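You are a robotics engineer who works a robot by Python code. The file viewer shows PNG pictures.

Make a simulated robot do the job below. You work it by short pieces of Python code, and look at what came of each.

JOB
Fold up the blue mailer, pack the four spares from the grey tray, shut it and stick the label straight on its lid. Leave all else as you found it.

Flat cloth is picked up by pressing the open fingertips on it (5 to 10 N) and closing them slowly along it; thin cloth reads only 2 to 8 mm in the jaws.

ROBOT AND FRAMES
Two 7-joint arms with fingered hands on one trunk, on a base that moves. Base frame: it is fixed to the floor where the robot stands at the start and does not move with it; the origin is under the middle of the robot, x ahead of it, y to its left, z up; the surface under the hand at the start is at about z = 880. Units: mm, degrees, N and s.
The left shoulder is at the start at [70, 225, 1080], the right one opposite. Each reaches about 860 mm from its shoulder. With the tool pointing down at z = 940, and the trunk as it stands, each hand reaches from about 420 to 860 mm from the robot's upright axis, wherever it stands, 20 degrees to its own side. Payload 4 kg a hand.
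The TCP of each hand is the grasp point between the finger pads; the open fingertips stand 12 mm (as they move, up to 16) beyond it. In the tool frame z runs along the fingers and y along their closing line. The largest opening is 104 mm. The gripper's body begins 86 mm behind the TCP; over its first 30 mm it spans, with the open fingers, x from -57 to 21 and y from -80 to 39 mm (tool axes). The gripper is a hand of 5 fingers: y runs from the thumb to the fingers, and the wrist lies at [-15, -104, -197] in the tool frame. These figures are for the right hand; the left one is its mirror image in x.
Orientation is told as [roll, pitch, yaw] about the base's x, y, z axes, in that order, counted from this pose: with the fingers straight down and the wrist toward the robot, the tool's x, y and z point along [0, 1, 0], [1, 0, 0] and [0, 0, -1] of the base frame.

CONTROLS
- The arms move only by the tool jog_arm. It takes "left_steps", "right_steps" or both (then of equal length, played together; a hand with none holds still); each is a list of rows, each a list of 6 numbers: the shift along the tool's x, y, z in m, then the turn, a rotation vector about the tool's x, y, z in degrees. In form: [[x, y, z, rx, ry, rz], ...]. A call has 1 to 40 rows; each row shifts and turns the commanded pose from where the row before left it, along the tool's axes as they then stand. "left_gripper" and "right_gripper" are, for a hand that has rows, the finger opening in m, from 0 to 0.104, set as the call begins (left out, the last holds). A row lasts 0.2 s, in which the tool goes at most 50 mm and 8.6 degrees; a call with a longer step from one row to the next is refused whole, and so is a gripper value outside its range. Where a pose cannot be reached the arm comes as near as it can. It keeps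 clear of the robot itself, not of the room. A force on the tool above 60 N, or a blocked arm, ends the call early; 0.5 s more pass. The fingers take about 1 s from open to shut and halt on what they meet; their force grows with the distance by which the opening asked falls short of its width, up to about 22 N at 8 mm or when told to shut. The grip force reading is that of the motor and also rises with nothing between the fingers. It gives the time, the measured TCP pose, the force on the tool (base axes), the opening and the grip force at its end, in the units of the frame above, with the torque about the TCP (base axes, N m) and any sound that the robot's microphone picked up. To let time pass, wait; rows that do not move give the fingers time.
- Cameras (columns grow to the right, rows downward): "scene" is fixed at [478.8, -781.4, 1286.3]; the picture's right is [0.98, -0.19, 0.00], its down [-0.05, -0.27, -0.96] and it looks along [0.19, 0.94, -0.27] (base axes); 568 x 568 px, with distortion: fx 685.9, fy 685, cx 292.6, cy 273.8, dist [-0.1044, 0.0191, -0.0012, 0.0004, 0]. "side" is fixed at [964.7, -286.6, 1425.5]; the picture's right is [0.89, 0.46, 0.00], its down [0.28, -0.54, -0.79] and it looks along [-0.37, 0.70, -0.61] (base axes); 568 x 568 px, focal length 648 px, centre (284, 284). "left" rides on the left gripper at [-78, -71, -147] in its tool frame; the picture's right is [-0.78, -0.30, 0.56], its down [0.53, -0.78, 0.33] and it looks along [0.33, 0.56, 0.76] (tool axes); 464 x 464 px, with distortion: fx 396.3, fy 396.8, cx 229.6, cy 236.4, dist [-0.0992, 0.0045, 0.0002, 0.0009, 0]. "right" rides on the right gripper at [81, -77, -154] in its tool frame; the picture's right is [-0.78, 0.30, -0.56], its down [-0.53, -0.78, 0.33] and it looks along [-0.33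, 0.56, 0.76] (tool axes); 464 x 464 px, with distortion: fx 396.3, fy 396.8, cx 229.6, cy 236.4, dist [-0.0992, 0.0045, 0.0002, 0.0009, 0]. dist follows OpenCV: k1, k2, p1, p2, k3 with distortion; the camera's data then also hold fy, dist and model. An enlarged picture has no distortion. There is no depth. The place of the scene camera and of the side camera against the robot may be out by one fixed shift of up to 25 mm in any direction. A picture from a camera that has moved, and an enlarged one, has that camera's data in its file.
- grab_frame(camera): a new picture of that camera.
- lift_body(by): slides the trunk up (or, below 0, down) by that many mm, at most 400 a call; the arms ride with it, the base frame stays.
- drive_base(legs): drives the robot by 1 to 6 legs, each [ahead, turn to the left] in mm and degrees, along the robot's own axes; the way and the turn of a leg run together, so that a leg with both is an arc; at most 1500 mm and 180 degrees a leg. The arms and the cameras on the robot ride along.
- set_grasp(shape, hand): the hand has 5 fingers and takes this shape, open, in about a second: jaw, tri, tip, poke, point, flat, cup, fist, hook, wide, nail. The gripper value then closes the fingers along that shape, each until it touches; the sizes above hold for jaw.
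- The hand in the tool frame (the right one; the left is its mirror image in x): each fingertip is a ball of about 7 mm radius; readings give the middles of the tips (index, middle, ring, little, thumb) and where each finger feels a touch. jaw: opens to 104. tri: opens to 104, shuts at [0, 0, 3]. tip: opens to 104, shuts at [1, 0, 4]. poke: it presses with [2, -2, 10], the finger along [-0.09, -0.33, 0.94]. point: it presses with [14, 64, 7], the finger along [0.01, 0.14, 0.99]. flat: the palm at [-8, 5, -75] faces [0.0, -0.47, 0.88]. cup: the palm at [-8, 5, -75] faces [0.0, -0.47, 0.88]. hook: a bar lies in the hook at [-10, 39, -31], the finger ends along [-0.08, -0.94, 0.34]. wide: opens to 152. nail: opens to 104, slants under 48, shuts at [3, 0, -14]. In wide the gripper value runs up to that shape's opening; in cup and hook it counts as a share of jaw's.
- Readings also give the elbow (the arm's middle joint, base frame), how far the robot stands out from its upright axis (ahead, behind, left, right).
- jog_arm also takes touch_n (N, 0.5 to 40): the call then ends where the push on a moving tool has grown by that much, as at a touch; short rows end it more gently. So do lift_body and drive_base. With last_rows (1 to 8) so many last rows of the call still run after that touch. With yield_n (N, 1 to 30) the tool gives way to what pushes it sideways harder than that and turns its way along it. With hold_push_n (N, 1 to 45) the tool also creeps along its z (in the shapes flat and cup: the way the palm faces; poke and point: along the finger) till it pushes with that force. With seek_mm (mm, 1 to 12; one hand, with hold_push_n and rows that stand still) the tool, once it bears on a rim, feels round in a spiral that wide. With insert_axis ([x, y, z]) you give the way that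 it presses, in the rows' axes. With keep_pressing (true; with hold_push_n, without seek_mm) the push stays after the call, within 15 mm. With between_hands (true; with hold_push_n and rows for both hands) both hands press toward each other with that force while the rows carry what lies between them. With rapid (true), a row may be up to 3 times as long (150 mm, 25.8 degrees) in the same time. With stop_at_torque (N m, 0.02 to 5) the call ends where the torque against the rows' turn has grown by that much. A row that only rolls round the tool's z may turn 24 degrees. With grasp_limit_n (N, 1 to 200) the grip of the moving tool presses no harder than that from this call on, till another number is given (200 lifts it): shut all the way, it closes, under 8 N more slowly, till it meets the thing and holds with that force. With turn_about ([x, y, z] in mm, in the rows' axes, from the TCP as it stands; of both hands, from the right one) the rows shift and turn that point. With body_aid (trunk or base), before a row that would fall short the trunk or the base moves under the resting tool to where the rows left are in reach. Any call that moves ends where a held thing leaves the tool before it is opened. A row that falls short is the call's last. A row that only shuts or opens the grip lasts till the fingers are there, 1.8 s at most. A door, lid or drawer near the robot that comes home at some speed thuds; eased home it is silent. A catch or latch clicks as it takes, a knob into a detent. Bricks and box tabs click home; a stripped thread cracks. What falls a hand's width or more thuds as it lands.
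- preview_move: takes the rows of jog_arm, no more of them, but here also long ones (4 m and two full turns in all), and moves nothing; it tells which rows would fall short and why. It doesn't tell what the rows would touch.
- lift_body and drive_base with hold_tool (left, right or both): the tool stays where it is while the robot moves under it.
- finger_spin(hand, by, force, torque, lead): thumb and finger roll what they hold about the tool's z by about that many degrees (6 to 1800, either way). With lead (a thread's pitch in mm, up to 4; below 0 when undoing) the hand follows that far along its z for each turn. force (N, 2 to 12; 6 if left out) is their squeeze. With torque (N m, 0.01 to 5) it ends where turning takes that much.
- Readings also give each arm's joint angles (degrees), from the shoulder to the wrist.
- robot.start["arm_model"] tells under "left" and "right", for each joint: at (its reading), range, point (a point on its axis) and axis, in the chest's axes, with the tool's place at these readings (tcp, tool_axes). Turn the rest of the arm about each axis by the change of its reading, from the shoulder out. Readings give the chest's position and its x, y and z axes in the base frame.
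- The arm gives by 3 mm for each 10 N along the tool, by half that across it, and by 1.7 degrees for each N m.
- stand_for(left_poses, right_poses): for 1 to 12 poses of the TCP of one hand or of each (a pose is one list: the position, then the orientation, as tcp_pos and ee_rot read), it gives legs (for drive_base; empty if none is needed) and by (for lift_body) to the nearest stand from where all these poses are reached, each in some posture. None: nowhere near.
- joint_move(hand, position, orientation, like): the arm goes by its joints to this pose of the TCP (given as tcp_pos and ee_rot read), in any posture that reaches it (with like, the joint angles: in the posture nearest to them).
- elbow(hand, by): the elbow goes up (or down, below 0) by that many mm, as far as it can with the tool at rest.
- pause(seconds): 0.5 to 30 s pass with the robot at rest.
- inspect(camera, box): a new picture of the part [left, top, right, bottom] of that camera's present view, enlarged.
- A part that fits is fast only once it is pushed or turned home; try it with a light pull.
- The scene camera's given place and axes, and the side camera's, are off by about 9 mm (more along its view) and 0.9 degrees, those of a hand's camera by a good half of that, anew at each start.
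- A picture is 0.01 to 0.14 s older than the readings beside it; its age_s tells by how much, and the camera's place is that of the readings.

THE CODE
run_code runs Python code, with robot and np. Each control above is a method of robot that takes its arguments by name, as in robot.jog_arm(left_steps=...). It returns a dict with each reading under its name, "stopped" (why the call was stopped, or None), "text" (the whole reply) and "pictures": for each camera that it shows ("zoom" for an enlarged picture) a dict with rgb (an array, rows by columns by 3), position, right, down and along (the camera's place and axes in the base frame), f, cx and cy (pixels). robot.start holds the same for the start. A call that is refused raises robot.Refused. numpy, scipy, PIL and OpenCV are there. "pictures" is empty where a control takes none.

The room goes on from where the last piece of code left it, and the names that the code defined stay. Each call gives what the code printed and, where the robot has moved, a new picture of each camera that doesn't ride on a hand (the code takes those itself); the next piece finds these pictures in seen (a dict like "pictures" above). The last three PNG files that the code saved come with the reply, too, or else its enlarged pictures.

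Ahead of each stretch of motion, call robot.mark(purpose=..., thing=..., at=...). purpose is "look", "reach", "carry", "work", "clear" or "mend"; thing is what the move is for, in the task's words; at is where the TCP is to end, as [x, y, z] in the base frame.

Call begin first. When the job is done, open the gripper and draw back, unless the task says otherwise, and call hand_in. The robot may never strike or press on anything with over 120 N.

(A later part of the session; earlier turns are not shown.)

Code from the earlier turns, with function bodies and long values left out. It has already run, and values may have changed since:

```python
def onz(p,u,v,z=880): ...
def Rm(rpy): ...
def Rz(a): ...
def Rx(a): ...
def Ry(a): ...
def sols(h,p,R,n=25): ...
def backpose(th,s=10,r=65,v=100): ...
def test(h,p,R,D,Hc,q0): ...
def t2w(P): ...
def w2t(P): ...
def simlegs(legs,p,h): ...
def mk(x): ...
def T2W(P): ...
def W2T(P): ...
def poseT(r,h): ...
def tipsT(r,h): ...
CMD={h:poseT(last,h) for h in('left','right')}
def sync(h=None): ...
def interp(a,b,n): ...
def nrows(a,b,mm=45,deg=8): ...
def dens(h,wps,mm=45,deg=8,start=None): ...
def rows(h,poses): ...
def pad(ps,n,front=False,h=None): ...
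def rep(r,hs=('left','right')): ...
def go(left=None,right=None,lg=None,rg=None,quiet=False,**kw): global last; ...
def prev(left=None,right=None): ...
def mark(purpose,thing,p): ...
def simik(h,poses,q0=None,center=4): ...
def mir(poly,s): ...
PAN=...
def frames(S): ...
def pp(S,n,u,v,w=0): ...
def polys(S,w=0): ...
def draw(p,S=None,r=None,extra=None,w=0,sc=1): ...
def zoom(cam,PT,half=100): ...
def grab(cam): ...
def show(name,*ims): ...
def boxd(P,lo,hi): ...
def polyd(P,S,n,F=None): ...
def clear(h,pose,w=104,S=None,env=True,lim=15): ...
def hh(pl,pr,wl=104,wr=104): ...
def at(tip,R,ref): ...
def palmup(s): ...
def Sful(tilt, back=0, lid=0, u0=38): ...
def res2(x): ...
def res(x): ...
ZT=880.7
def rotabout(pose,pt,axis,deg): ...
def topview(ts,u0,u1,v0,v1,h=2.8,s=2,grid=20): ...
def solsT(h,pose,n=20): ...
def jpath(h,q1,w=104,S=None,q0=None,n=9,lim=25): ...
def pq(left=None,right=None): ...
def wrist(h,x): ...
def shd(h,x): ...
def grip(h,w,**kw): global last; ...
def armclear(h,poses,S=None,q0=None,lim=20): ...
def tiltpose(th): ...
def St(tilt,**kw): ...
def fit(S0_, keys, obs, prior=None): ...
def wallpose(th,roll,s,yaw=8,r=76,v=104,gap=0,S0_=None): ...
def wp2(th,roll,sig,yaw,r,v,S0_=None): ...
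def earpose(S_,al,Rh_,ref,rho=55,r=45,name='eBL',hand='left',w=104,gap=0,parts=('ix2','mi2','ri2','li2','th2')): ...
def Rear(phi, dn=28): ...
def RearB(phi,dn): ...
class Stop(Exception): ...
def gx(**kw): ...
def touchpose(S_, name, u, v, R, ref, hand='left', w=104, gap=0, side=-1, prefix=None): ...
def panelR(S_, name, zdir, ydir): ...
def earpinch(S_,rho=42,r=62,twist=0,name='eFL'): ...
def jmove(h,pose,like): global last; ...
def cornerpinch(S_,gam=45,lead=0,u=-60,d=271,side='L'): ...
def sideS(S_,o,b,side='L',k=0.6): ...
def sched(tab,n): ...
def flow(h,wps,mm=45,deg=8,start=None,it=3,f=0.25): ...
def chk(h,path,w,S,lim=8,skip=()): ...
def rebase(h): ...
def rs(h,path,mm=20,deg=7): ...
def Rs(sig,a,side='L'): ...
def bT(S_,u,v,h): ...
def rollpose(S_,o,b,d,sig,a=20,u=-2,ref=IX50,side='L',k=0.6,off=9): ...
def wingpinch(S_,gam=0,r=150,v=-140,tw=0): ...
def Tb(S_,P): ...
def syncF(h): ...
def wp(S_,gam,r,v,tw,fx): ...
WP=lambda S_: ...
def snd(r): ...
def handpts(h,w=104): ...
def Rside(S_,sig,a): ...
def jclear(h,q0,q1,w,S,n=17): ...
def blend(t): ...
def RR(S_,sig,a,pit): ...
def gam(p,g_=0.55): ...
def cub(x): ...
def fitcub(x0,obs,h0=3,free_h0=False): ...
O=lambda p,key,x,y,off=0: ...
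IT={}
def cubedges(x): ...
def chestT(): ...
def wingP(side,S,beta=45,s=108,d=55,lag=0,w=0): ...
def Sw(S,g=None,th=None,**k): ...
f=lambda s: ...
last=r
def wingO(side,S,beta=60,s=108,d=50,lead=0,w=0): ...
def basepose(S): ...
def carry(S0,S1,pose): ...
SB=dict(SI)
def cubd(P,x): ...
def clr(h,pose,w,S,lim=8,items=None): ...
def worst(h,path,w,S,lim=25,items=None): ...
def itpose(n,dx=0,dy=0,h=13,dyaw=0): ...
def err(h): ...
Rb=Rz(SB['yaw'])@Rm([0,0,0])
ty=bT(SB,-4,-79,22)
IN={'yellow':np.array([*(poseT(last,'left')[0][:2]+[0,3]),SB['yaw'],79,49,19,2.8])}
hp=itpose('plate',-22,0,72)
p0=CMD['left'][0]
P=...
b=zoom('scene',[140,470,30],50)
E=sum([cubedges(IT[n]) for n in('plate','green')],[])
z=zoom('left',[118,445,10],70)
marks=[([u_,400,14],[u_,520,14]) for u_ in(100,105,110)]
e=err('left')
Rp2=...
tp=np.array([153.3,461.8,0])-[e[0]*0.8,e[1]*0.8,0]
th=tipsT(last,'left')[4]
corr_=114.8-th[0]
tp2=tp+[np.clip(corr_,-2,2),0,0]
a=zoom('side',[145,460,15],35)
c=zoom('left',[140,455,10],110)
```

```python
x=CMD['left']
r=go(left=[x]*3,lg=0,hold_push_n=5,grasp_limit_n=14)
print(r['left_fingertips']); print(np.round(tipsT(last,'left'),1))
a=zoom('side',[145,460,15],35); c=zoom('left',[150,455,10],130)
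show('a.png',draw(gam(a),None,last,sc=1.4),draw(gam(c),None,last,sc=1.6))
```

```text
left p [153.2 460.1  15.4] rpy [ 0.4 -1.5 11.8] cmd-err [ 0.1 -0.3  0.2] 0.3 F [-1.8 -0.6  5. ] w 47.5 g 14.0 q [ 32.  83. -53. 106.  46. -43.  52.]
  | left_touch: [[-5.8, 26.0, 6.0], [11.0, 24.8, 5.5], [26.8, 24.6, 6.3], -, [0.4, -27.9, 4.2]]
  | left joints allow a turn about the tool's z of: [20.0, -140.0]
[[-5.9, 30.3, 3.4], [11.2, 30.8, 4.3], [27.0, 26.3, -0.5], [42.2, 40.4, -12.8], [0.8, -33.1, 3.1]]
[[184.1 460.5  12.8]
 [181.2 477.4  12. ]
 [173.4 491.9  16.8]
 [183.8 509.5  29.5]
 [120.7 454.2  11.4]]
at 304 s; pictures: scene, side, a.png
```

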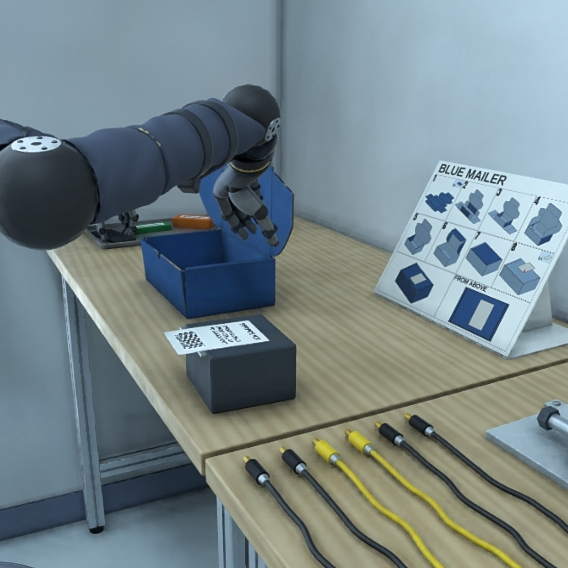

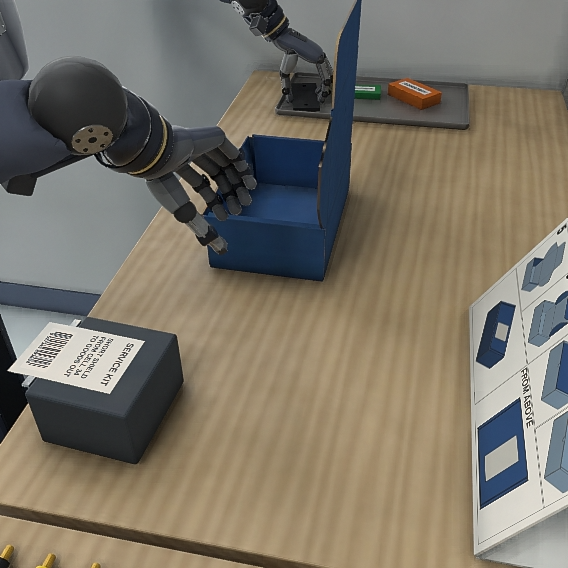

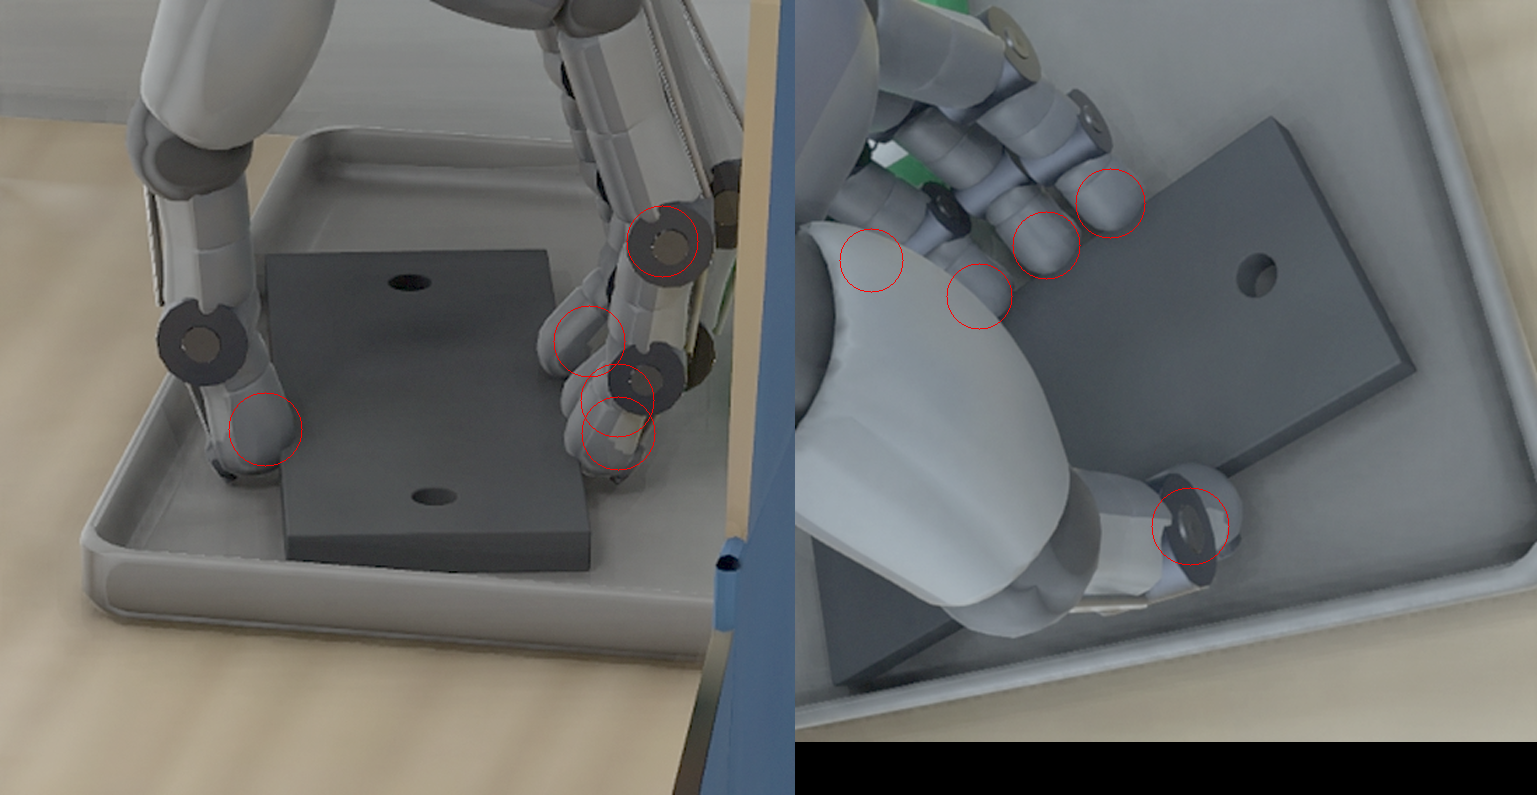

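```python
sync('left'); p0,R0=CMD['left']
mark('carry','the black plate into the mailer',bT(SB,0,14,15))
r=go(left=[(p0+[0,0,dz],R0) for dz in(6,14,22,32)])
print(r['left_fingertips'],r['left_torque'])
a=zoom('side',[145,470,30],40); c=zoom('left',[150,465,35],150)
show('a.png',draw(gam(a),None,last,sc=1.4),draw(gam(c),None,last,sc=1.6))
```

```text
left p [154.3 462.2  45.3] rpy [ 0.2 -1.1 11.7] cmd-err [ 1.1  2.1 -2.1] 0.5 F [ 0.6  0.7 -0.3] w 46.8 g 13.9 q [ 34.  85. -51. 108.  51. -46.  50.]
  | left_touch: [[-5.9, 25.7, 6.8], [11.2, 25.5, 6.0], [31.0, 24.6, 8.1], -, [-0.1, -28.0, 3.3]]
  | left joints allow a turn about the tool's z of: [190.0, -140.0]
[[-5.9, 30.3, 3.4], [11.4, 30.8, 4.4], [27.0, 26.3, -0.5], [41.2, 42.1, -12.2], [0.8, -33.1, 3.1]] [0.01, -0.01, -0.02]
at 305 s; pictures: scene, side, a.png
```

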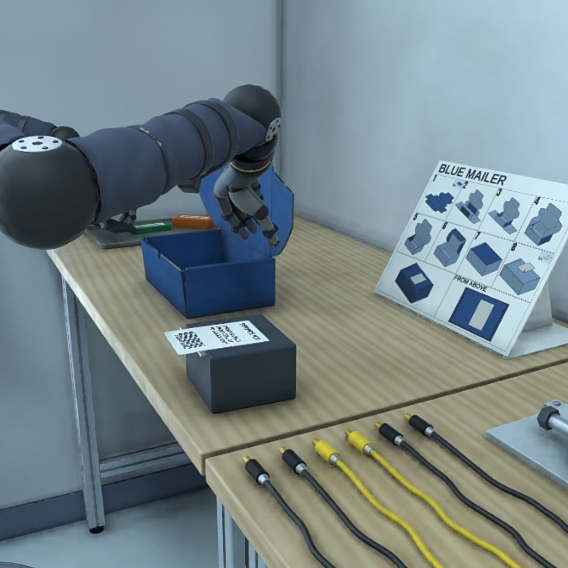

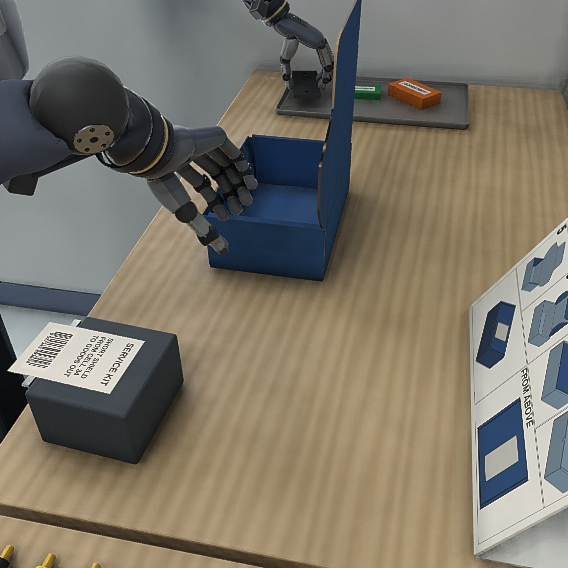

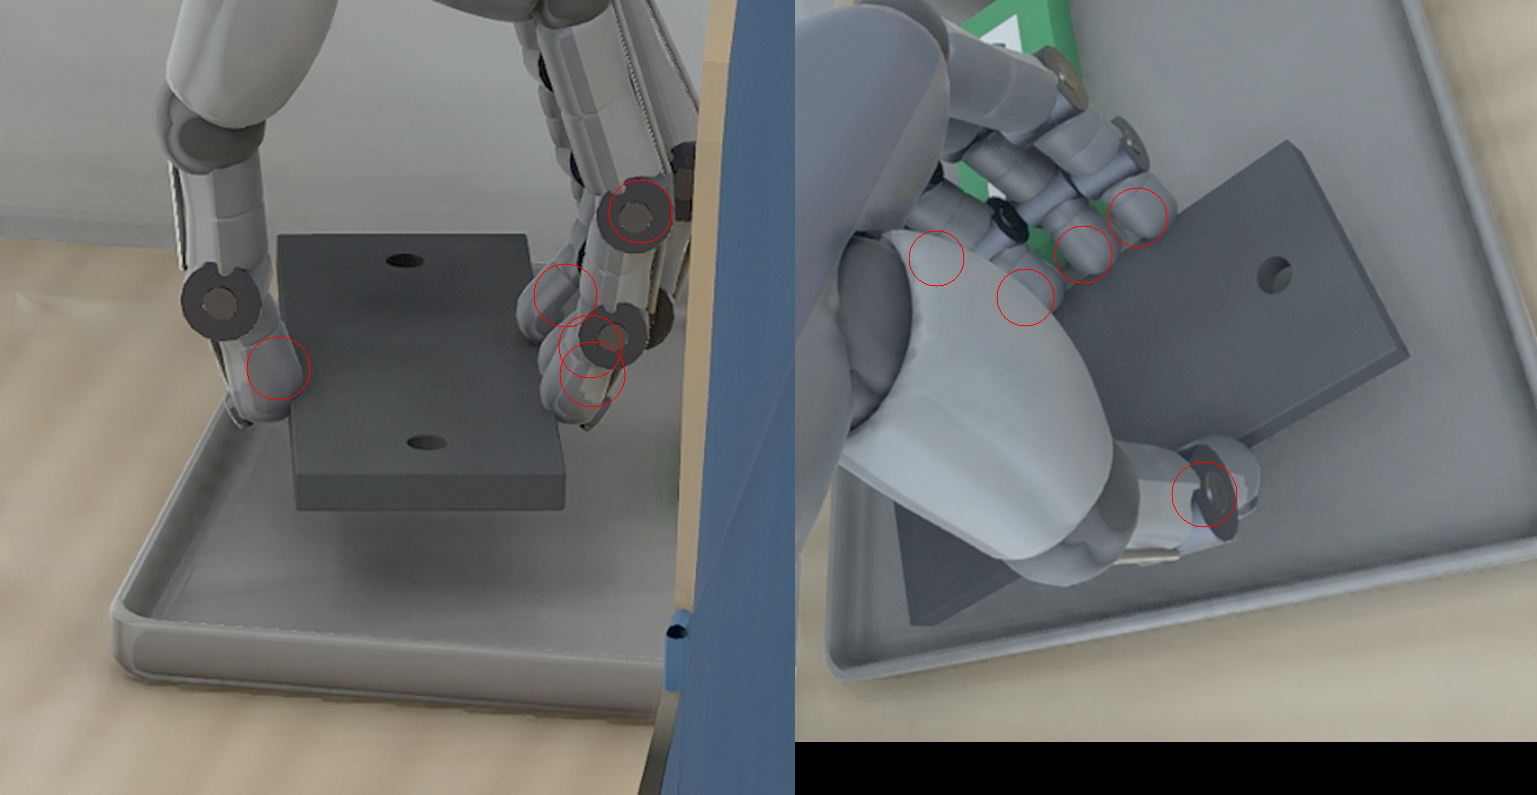

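```python
Rb2=Rz(SB['yaw']-2.3)@Ry(1.2)@Rm([0,0,0]) if (Rz(0)@Ry(1.2)@Rm([0,0,0])@[0,-39,0])[2]<0 else Rz(SB['yaw']-2.3)@Ry(-1.2)@Rm([0,0,0])
p0,R0=CMD['left']; tq=bT(SB,2,9,17)
P=flow('left',[(p0+[3,-10,80],R0),([185,200,132],Rb2),(tq+[-6,0,115],Rb2),(tq+[0,0,20],Rb2)],36,8)
print(len(P),worst('left',P[1:],52,SB,items=IN),pq(left=P))
r=gx(left=P)
c=grab('left'); a=zoom('side',[200,20,40],90)
show('a.png',draw(gam(c),SB,last,sc=1.7),draw(gam(a),None,last,sc=1.3))
```

```text
16 {'wL': (10, 'ri0', 8), 'lid': (16, 'mi0', 14), 'back': (15, 'mi0', 14), 'base': (23, 'mi2', 14)} every row is in reach
STOPPED: stopped in row 9 (left hand): the held thing left the tool; the commanded pose is now the measured one
left p [177.8 252.8 129. ] rpy [-0.5 -1.3  0.8] cmd-err [-27.3 242.8  92. ] 3.6 F [0.1 1.1 0.5] w 19.5 g 0.0 q [ 51.  59. -49. 122.  46. -82.  53.]
  | left joints allow a turn about the tool's z of: [210.0, -120.0]
  | stopped in row 9 (left hand): the held thing left the tool; the commanded pose is now the measured one
Traceback (most recent call last):
  File "code176", line 5, in <module>
    r=gx(left=P)
  File "code67", line 5, in gx
    if r['stopped']: raise Stop(r['stopped'])
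                     ^^^^^^^^^^^^^^^^^^^^^^^^
Stop: stopped in row 9 (left hand): the held thing left the tool; the commanded pose is now the measured one
at 308 s; pictures: scene, side
```

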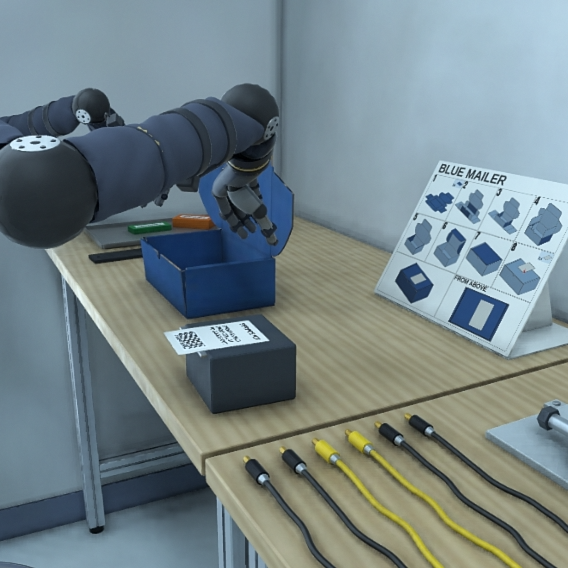

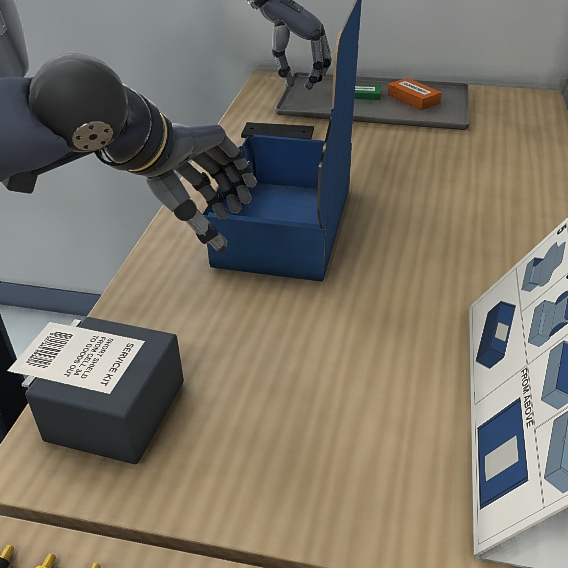

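```python
print(snd(last), poseT(last,'left')[0], poseT(last,'right')[0])
a=zoom('side',[115,320,5],50); b=zoom('scene',[115,320,5],50); c=grab('left')
show('a.png',draw(gam(a),None,None,sc=1.5),draw(gam(b),None,None,sc=1.5)); show('b.png',draw(gam(c),SB,last,sc=2))
```

```text
[] [177.8 252.8 129. ] [ 188.7 -249.5  163.8]
at 308 s; pictures: a.png, b.png
```

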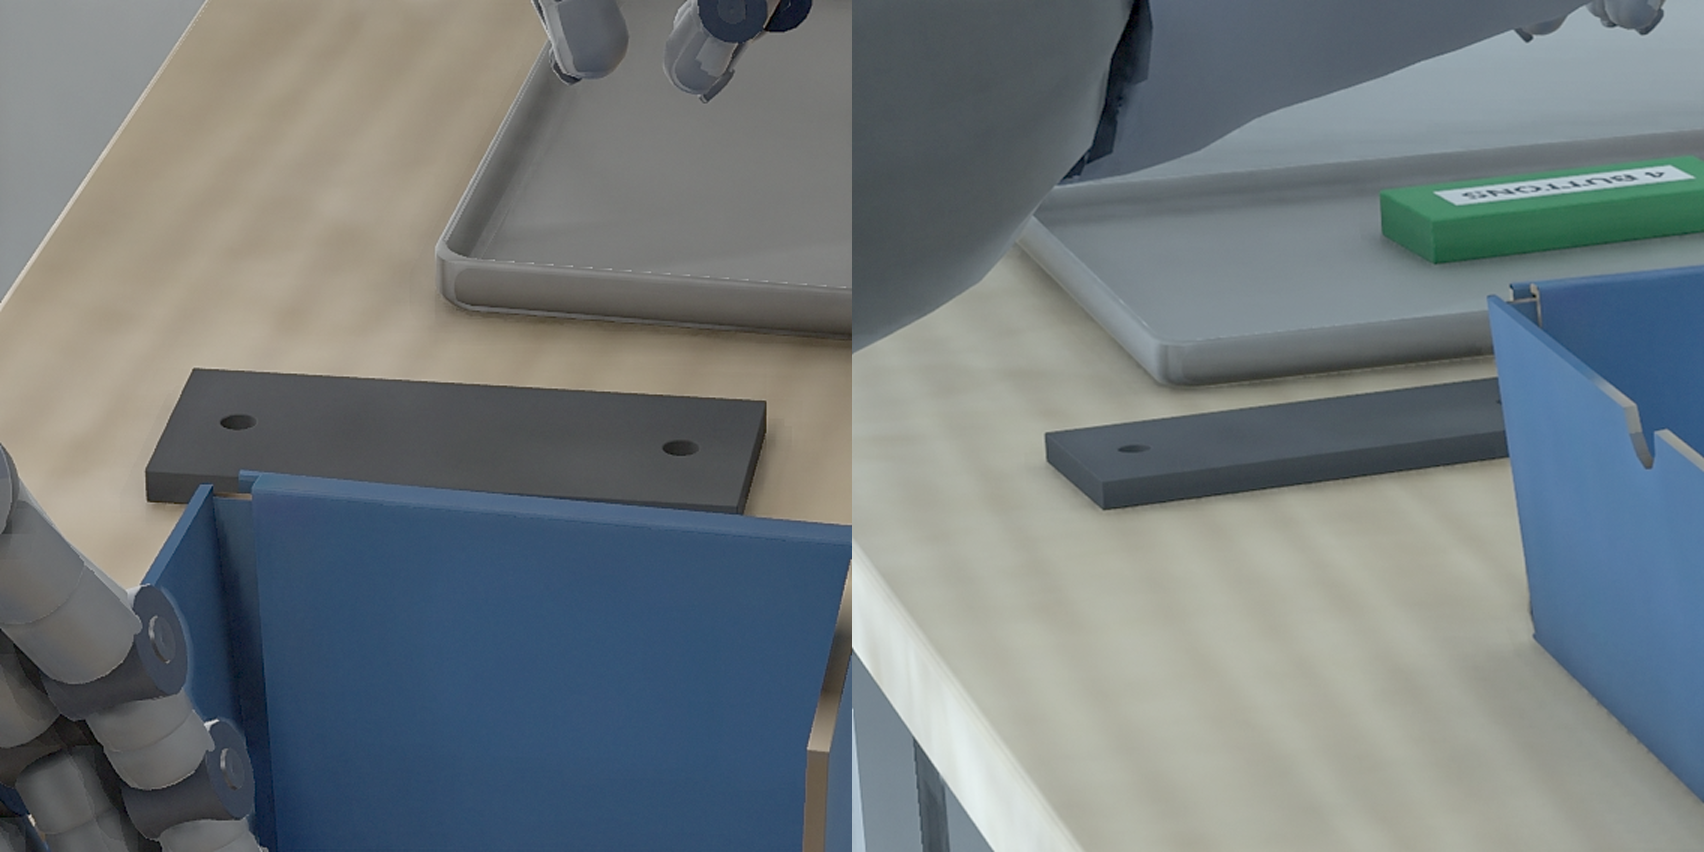

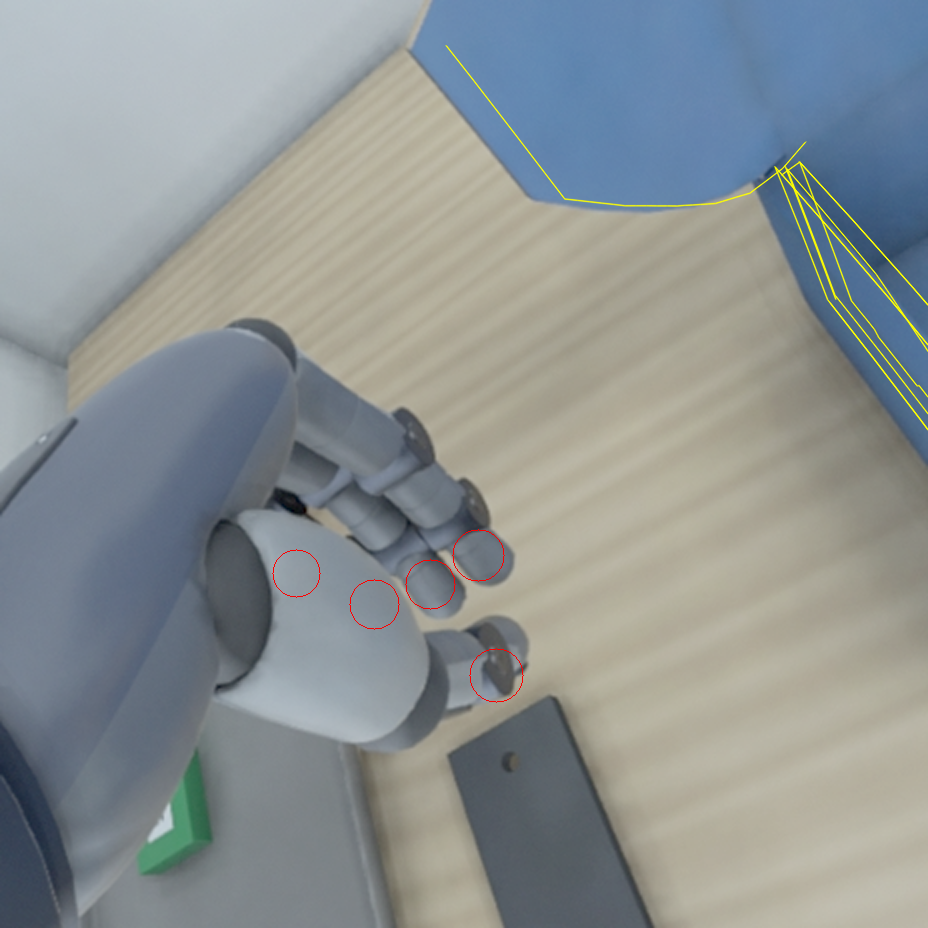

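```python
k=1.5
oo=[O(a,(-1,1,1),193,368),O(a,(1,1,1),766,401),O(a,(1,-1,1),738,506),O(a,(-1,-1,1),146,469),O(a,(-1,-1,0),147,500),O(b,(-1,1,1),1045,433,852),O(b,(-1,-1,1),1103,482,852),O(b,(-1,-1,0),1104,509,852),O(b,(-1,1,0),1046,460,852)]
xp=fitcub([125,320,0,131,54,7.5],oo,h0=0)
xp2=fitcub([125,320,0,131,54,7.5],oo,h0=0,free_h0=True)
for px in[(448,755),(553,696)]: print(W2T(onz(c,px[0]/2,px[1]/2,ZT+7.5)).round(1))
print({k_:v.round(1) for k_,v in cub(xp).items() if k_[0]==1 and k_[2]==1})
IT['plate']=xp.copy(); IT['plate'][0]+=1.5; IT.pop('yellow')
gp=itpose('plate',0,0,60,-90); gp=(gp[0]+gp[1]@[-2,0,0],gp[1])
P=flow('left',[([150,300,120],Rm([0,0,-55])),(gp[0]+[0,0,25],gp[1]),(gp[0]+[0,0,-20],gp[1])],45,8.4)
print(len(P),worst('left',P,64,SB,lim=30),pq(left=P)); simik('left',P); print(armclear('left',P,SB,lim=60))
```

```text
[123.1 314.    3.1 130.4  53.1   7.2   0. ] res 0.42
[123.2 313.7   3.2 130.5  53.1   7.1   0.3] res 0.4
[189.4 344.6   7.5]
[191.7 290.8   7.5]
{(1, -1, 1): array([189.7, 291. ,   7.2]), (1, 1, 1): array([186.8, 344. ,   7.2])}
12 {'table': (28, 'mi2', 11), 'plate': (24, 'mi2', 11)} every row is in reach
left ik maxerr 0.0 min margin 23 end q [ 43.  66. -49.  94. 107. -74. -70.] min elbow h 251
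{'wall': (52, 5)}
at 308 s; pictures: scene, side
```

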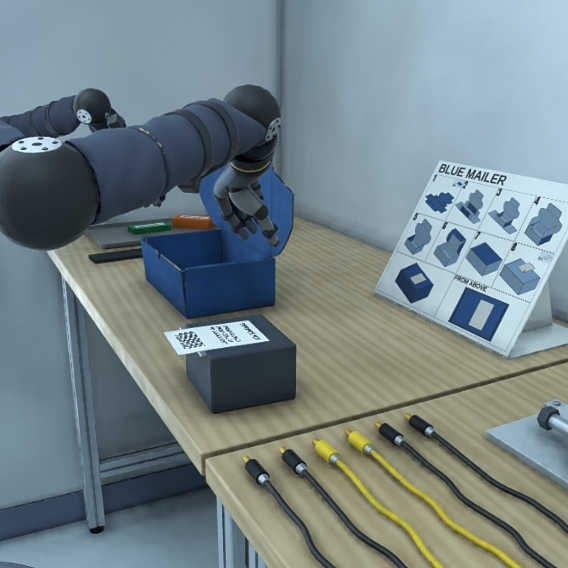

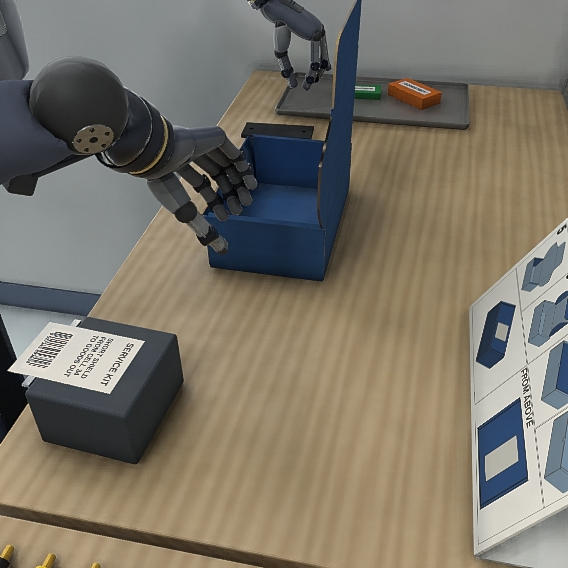

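```python
mark('mend','the black plate: pick it up again from the table',gp[0]+[0,0,-47])
r=robot.set_grasp(shape='tri',hand='left'); last=r; print(r['left_fingertips'])
Rg=gp[1]
P=flow('left',[([150,300,120],Rm([0,0,-55])),(gp[0]+[0,0,25],Rg),(gp[0]+[0,0,-32],Rg)],45,8.4)
r=gx(left=P,lg=63); print(r['left_fingertips']); print(np.round(tipsT(last,'left'),1))
c=zoom('left',[125,314,7],170); a=zoom('scene',[125,314,15],40)
show('a.png',draw(gam(c),None,last,extra=cubedges(IT['plate']),sc=1.7),draw(gam(a),None,last,sc=1.3))
```

```text
[[-7.2, 52.4, 4.6], [8.1, 56.4, 5.4], [25.7, -5.9, -52.6], [35.6, -8.4, -58.0], [0.6, -57.1, 3.5]]
left p [125.5 314.4  30. ] rpy [ -0.2  -0.  -86.8] cmd-err [2.8 0.5 2. ] 0.2 F [-0.3  0.4  0.7] w 62.6 g 0.1 q [ 41.  64. -48.  93. 106. -74. -71.]
  | left joints allow a turn about the tool's z of: [130.0, -200.0]
[[-8.2, 37.1, 4.1], [9.3, 39.5, 3.1], [24.8, -7.0, -55.1], [36.4, -8.1, -61.6], [0.7, -40.1, 3.2]]
[[119.3 276.9  25.9]
 [136.9 275.4  26.9]
 [150.  322.7  85. ]
 [161.6 324.5  91.5]
 [123.9 354.4  26.8]]
at 312 s; pictures: scene, side, a.png
```

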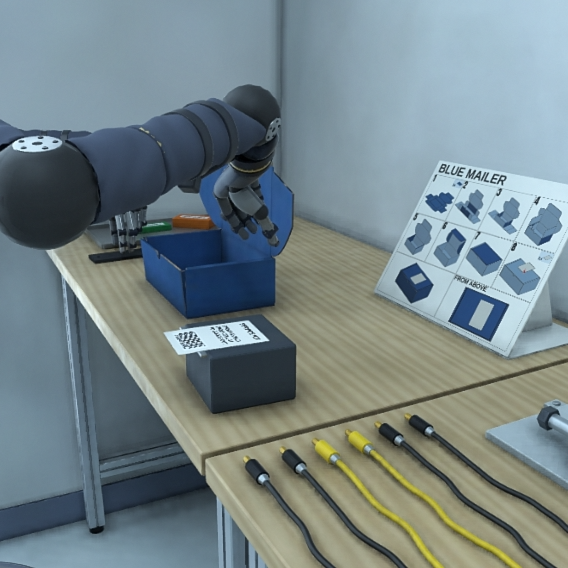

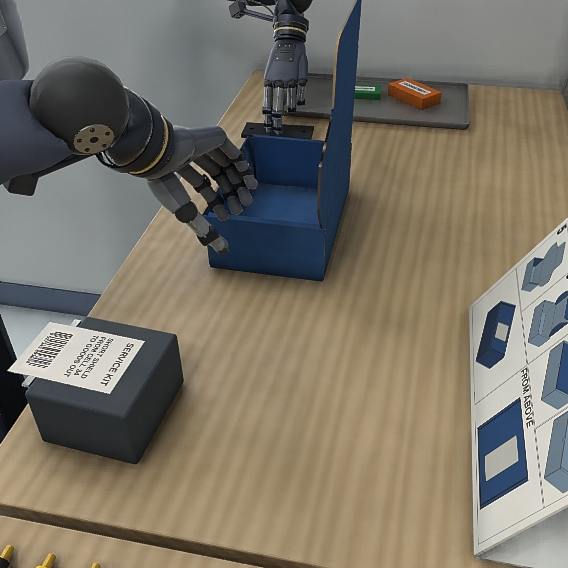

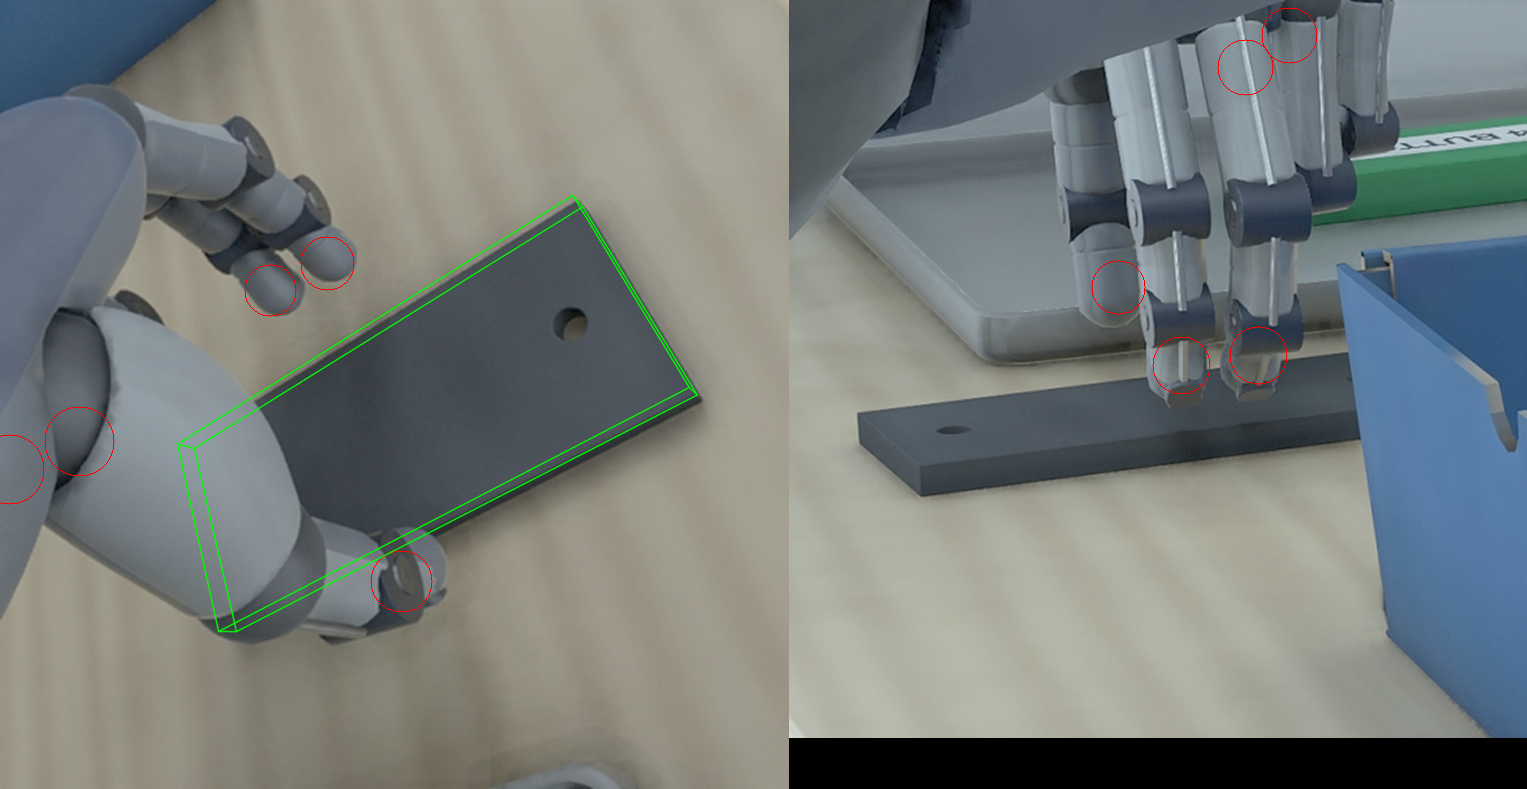

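```python
p0,R0=CMD['left']; p0=p0+[0,1.5,0]
r=go(left=[(p0+[0,0,dz],R0) for dz in(-8,-13,-17,-20)],touch_n=3)
x=CMD['left']
r=go(left=[x]*3,lg=0,hold_push_n=5,grasp_limit_n=6); print(r['left_fingertips'],r['left_touch'])
if r['left_grip_force']<4: r=robot.pause(seconds=0.5); last=r; rep(r,['left'])
sync('left'); p0,R0=CMD['left']
r=go(left=[(p0+[0,0,dz],R0) for dz in(6,14,22)]); print(r['left_fingertips'],r['left_touch'])
c=zoom('left',[125,314,25],170); a=zoom('scene',[125,314,15],40)
show('a.png',draw(gam(c),None,last,sc=1.7),draw(gam(a),None,last,sc=1.3))
```

```text
STOPPED: stopped in row 4 (left hand): the force on the tool changed by as much as was asked; the commanded pose now lies on the row's line, as far along as the tool got
left p [124.3 314.9  11.2] rpy [ -0.2  -0.1 -86.8] cmd-err [ 1.6 -0.5  3.2] 0.2 F [-0.3 -0.2  0.9] w 62.5 g 0.2 q [ 40.  64. -48.  92. 105. -72. -73.]
  | left_touch: [-, [13.1, 37.8, 12.2], -, -, -]
  | left joints allow a turn about the tool's z of: [130.0, -200.0]
  | stopped in row 4 (left hand): the force on the tool changed by as much as was asked; the commanded pose now lies on the row's line, as far along as the tool got
left p [124.4 315.1  11.1] rpy [ -0.1  -0.2 -86.6] cmd-err [ 0.2  0.2 -0.1] 0.2 F [-0.5  0.3  6. ] w 49.0 g 6.3 q [ 39.  64. -48.  91. 105. -72. -73.]
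  | left_touch: [[-9.0, 27.9, 8.6], [11.7, 26.2, 7.7], -, -, [0.7, -29.3, 2.7]]
  | left joints allow a turn about the tool's z of: [130.0, -200.0]
[[-7.3, 31.1, 4.3], [7.8, 31.8, 4.2], [25.6, -7.3, -62.7], [35.8, -8.5, -67.8], [1.1, -34.4, 2.6]] [[-9.0, 27.9, 8.6], [11.7, 26.2, 7.7], None, None, [0.7, -29.3, 2.7]]
left p [123.7 314.6  30.1] rpy [ -0.1  -0.2 -86.6] cmd-err [-0.8 -0.5 -3. ] 0.0 F [-0.2  0.3 -0.2] w 48.9 g 6.1 q [ 40.  65. -47.  93. 106. -74. -71.]
  | left_touch: [[-8.3, 25.0, 3.4], [8.0, 26.3, 4.2], -, -, [-0.6, -29.6, 4.1]]
  | left joints allow a turn about the tool's z of: [130.0, -200.0]
[[-8.5, 31.7, 4.0], [7.8, 31.8, 4.2], [25.3, -5.5, -65.8], [37.0, -5.1, -71.3], [1.1, -34.4, 2.6]] [[-8.3, 25.0, 3.4], [8.0, 26.3, 4.2], None, None, [-0.6, -29.6, 4.1]]
at 317 s; pictures: scene, side, a.png
```

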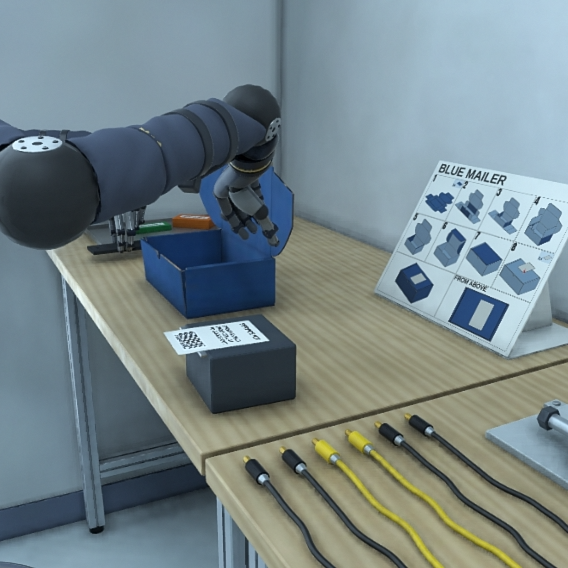

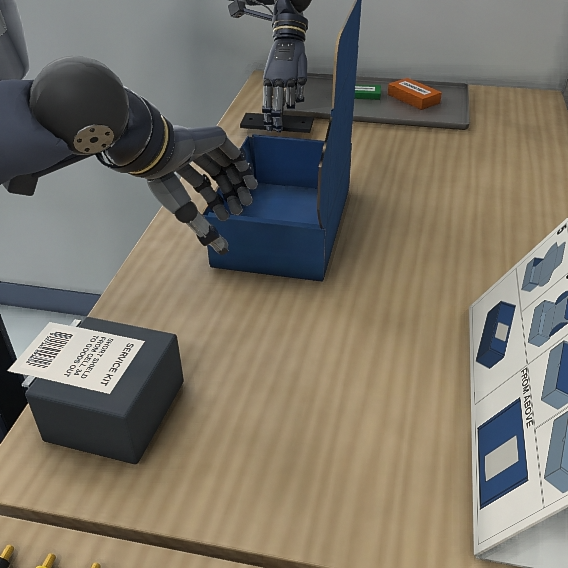

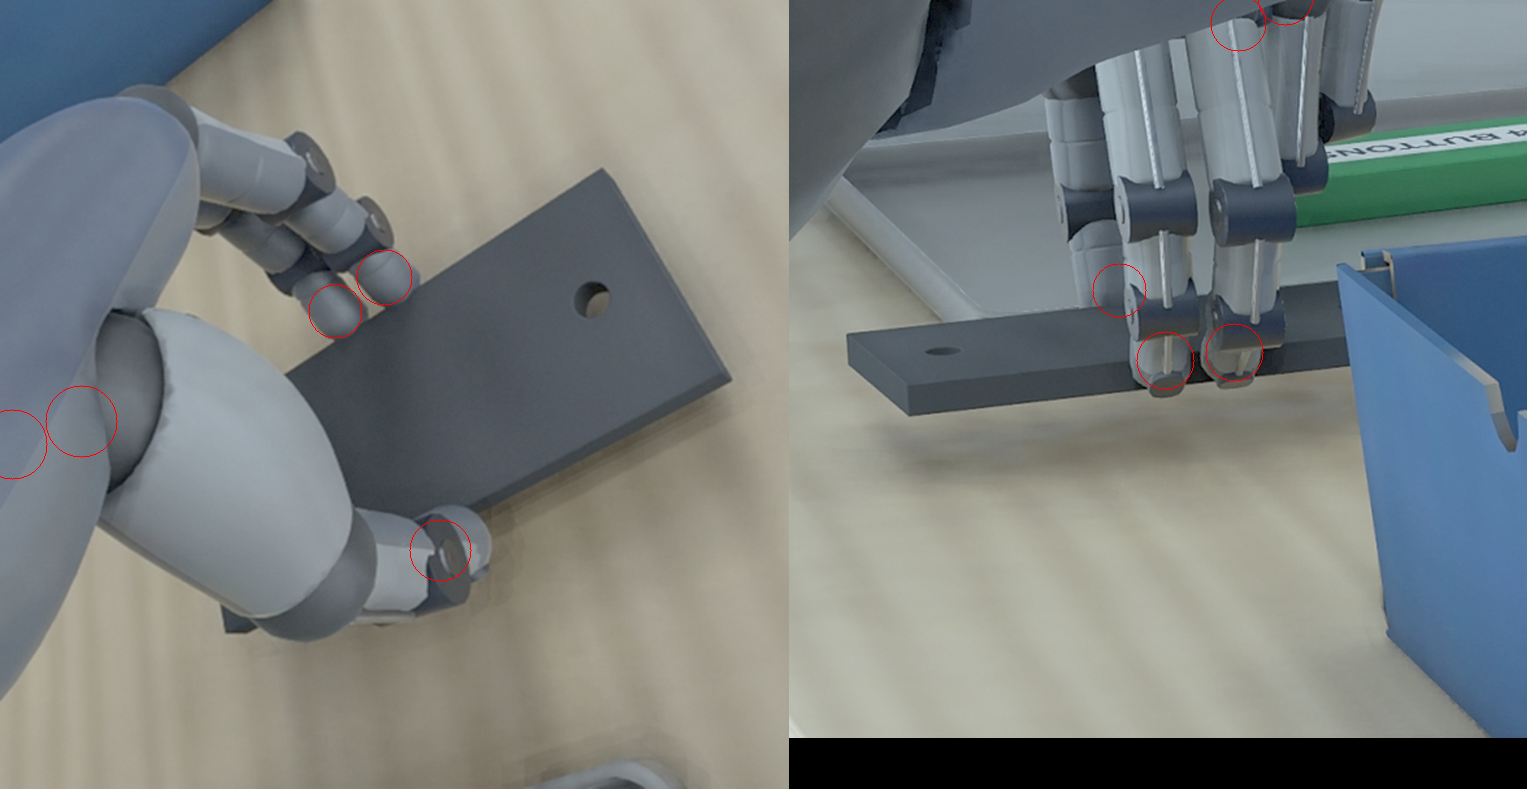

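```python
Rb=Rz(SB['yaw'])@Rm([0,0,0]); p0,R0=CMD['left']; tq=bT(SB,0,31,15)
P=flow('left',[([130,295,110],Rm([0,0,-62])),([160,170,128],Rm([0,0,-20])),(tq+[-6,0,112],Rb),(tq+[0,0,18],Rb)],38,8)
def held(path,L,W,H,z0,S,lim=25,items={}):
    g=np.array([[i*L/2,j*W/2,z] for i in np.linspace(-1,1,9) for j in(-1,0,1) for z in(z0,z0+H)]); F=frames(S); out={}
    for i,(p,R) in enumerate(path):
        Q_=g@R.T+p
        for n in PAN:
            d=polyd(Q_,S,n,F).min()
            if d<lim and d<out.get(n,(999,))[0]: out[n]=(round(d),i)
    return out
print(len(P),worst('left',P[1:],52,SB,items=IN),held(P,131,54,7,3,SB),pq(left=P))
mark('carry','the black plate into the mailer',tq)
r=gx(left=P)
c=grab('left'); a=zoom('side',[200,20,40],90)
show('a.png',draw(gam(c),SB,last,sc=1.7),draw(gam(a),None,last,sc=1.3))
```

```text
14 {'lid': (18, 'mi0', 11), 'back': (16, 'mi0', 12), 'table': (22, 'mi2', 12), 'base': (19, 'mi2', 12)} {'eFL': (18, 11), 'eBL': (21, 12), 'outL': (19, 11), 'rimL': (14, 11), 'inL': (14, 11), 'base': (20, 13)} every row is in reach
left p [201.6  33.1  27.2] rpy [ 0.4  0.2 -0.6] cmd-err [-1.7  1.1 -5.8] 0.5 F [ 0.5 -0.2 -0.5] w 48.4 g 6.0 q [ 53.  22. -67. 103.  23. -89.  66.]
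  | left_touch: [[-8.7, 24.9, 4.7], [8.9, 25.8, 3.7], -, -, [0.4, -29.3, 4.0]]
  | left joints allow a turn about the tool's z of: [210.0, -120.0]
at 320 s; pictures: scene, side, a.png
```

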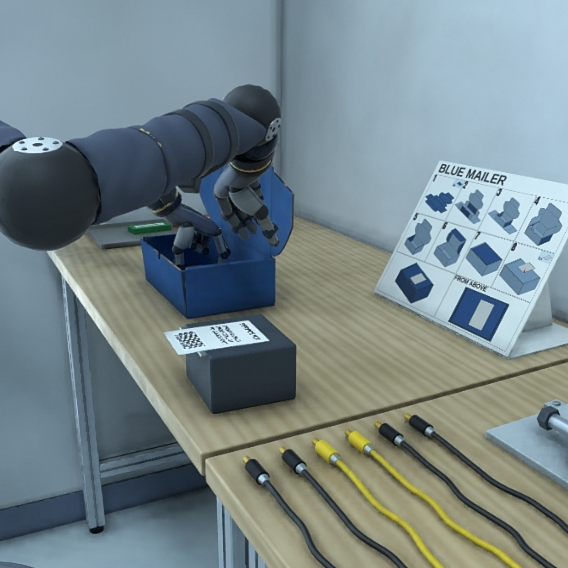

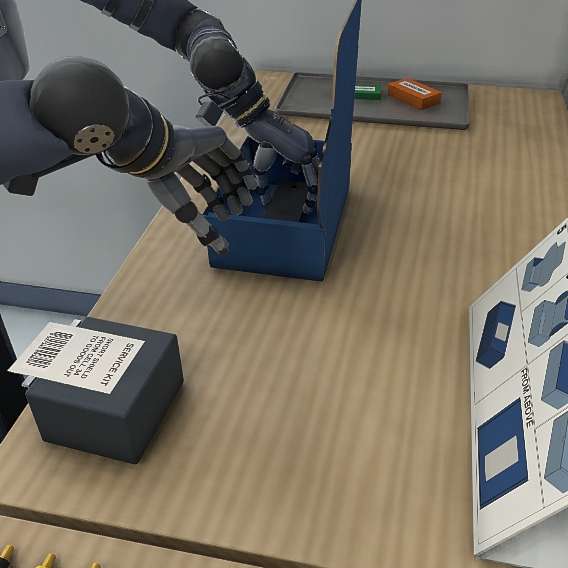

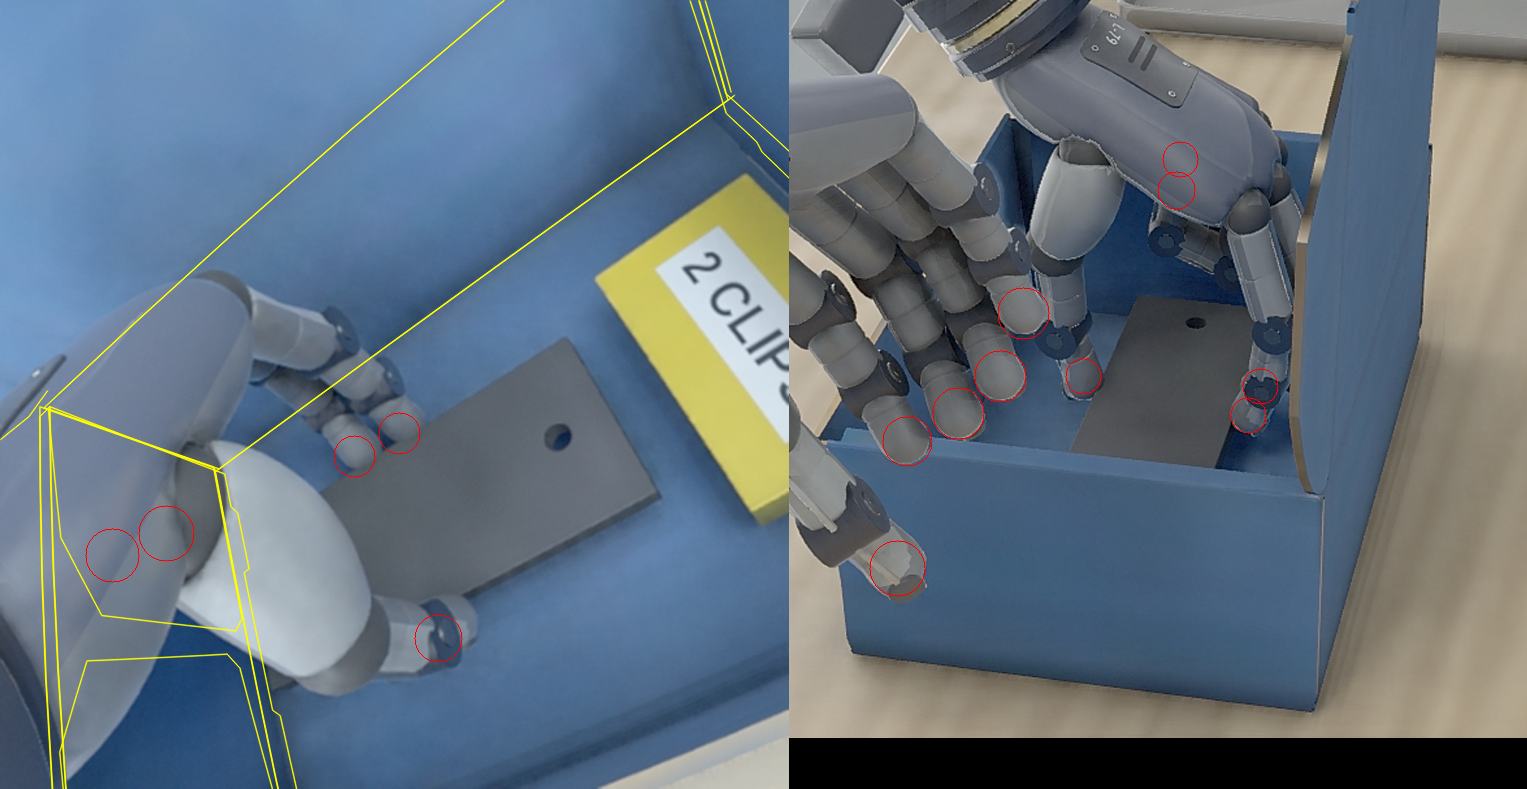

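```python
p0,R0=CMD['left']
r=go(left=[(p0+[0,0,dz],R0) for dz in(-7,-12,-15,-18)],touch_n=2)
IN['plate']=np.array([*poseT(last,'left')[0][:2],90+SB['yaw'],131,53.5,7.2,2.8]); IT.pop('plate')
ho=itpose('orange',0,0,72,90); p0,R0=CMD['left']
P=[(p0,R0)]*2+flow('left',[(p0+[0,0,112],R0),([172,150,132],Rm([0,0,5])),([230,370,130],Rm([0,0,30])),(ho[0]+[-10,-10,40],ho[1]),ho],46,8.3)
print(len(P),worst('left',P[2:],70,SB),pq(left=P)); simik('left',P); print(armclear('left',P,SB,lim=50))
mark('reach','the orange spare (4 bushes) in the grey tray',ho[0])
r=gx(left=P,lg=70)
c=grab('left'); a=zoom('side',[365,515,40],55)
E=sum([cubedges(x) for x in IT.values()],[])
show('a.png',draw(gam(c),None,last,extra=E,sc=1.9),draw(gam(a),None,last,extra=E,sc=1.4))
```

```text
STOPPED: stopped in row 4 (left hand): the force on the tool changed by as much as was asked; the commanded pose now lies on the row's line, as far along as the tool got
left p [204.3  32.5  14.8] rpy [ 0.4  0.1 -0.6] cmd-err [ 1.   0.5 -0.2] 0.4 F [-0.4  0.5  0.5] w 48.0 g 6.2 q [ 51.  22. -68. 102.  22. -87.  66.]
  | left_touch: [[-9.1, 25.6, 4.8], [9.1, 24.5, 5.6], -, -, [0.2, -29.2, 4.7]]
  | left joints allow a turn about the tool's z of: [210.0, -120.0]
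  | stopped in row 4 (left hand): the force on the tool changed by as much as was asked; the commanded pose now lies on the row's line, as far along as the tool got
17 {'back': (14, 'mi1', 0), 'lid': (12, 'mi0', 0), 'wL': (9, 'mi0', 4)} every row is in reach
left ik maxerr 0.0 min margin 19 end q [ 76.  42. -74.  43.  49. -63.  55.] min elbow h 166
{}
left p [369.7 520.6  69.6] rpy [ 0.1  0.2 47.6] cmd-err [ 2.3  0.2 -2.4] 0.2 F [-0.3 -0.4 -0.5] w 68.2 g 0.0 q [ 66.  38. -45.  42.  29. -68.  47.]
  | left joints allow a turn about the tool's z of: [50.0, -20.0]
at 327 s; pictures: scene, side, a.png
```

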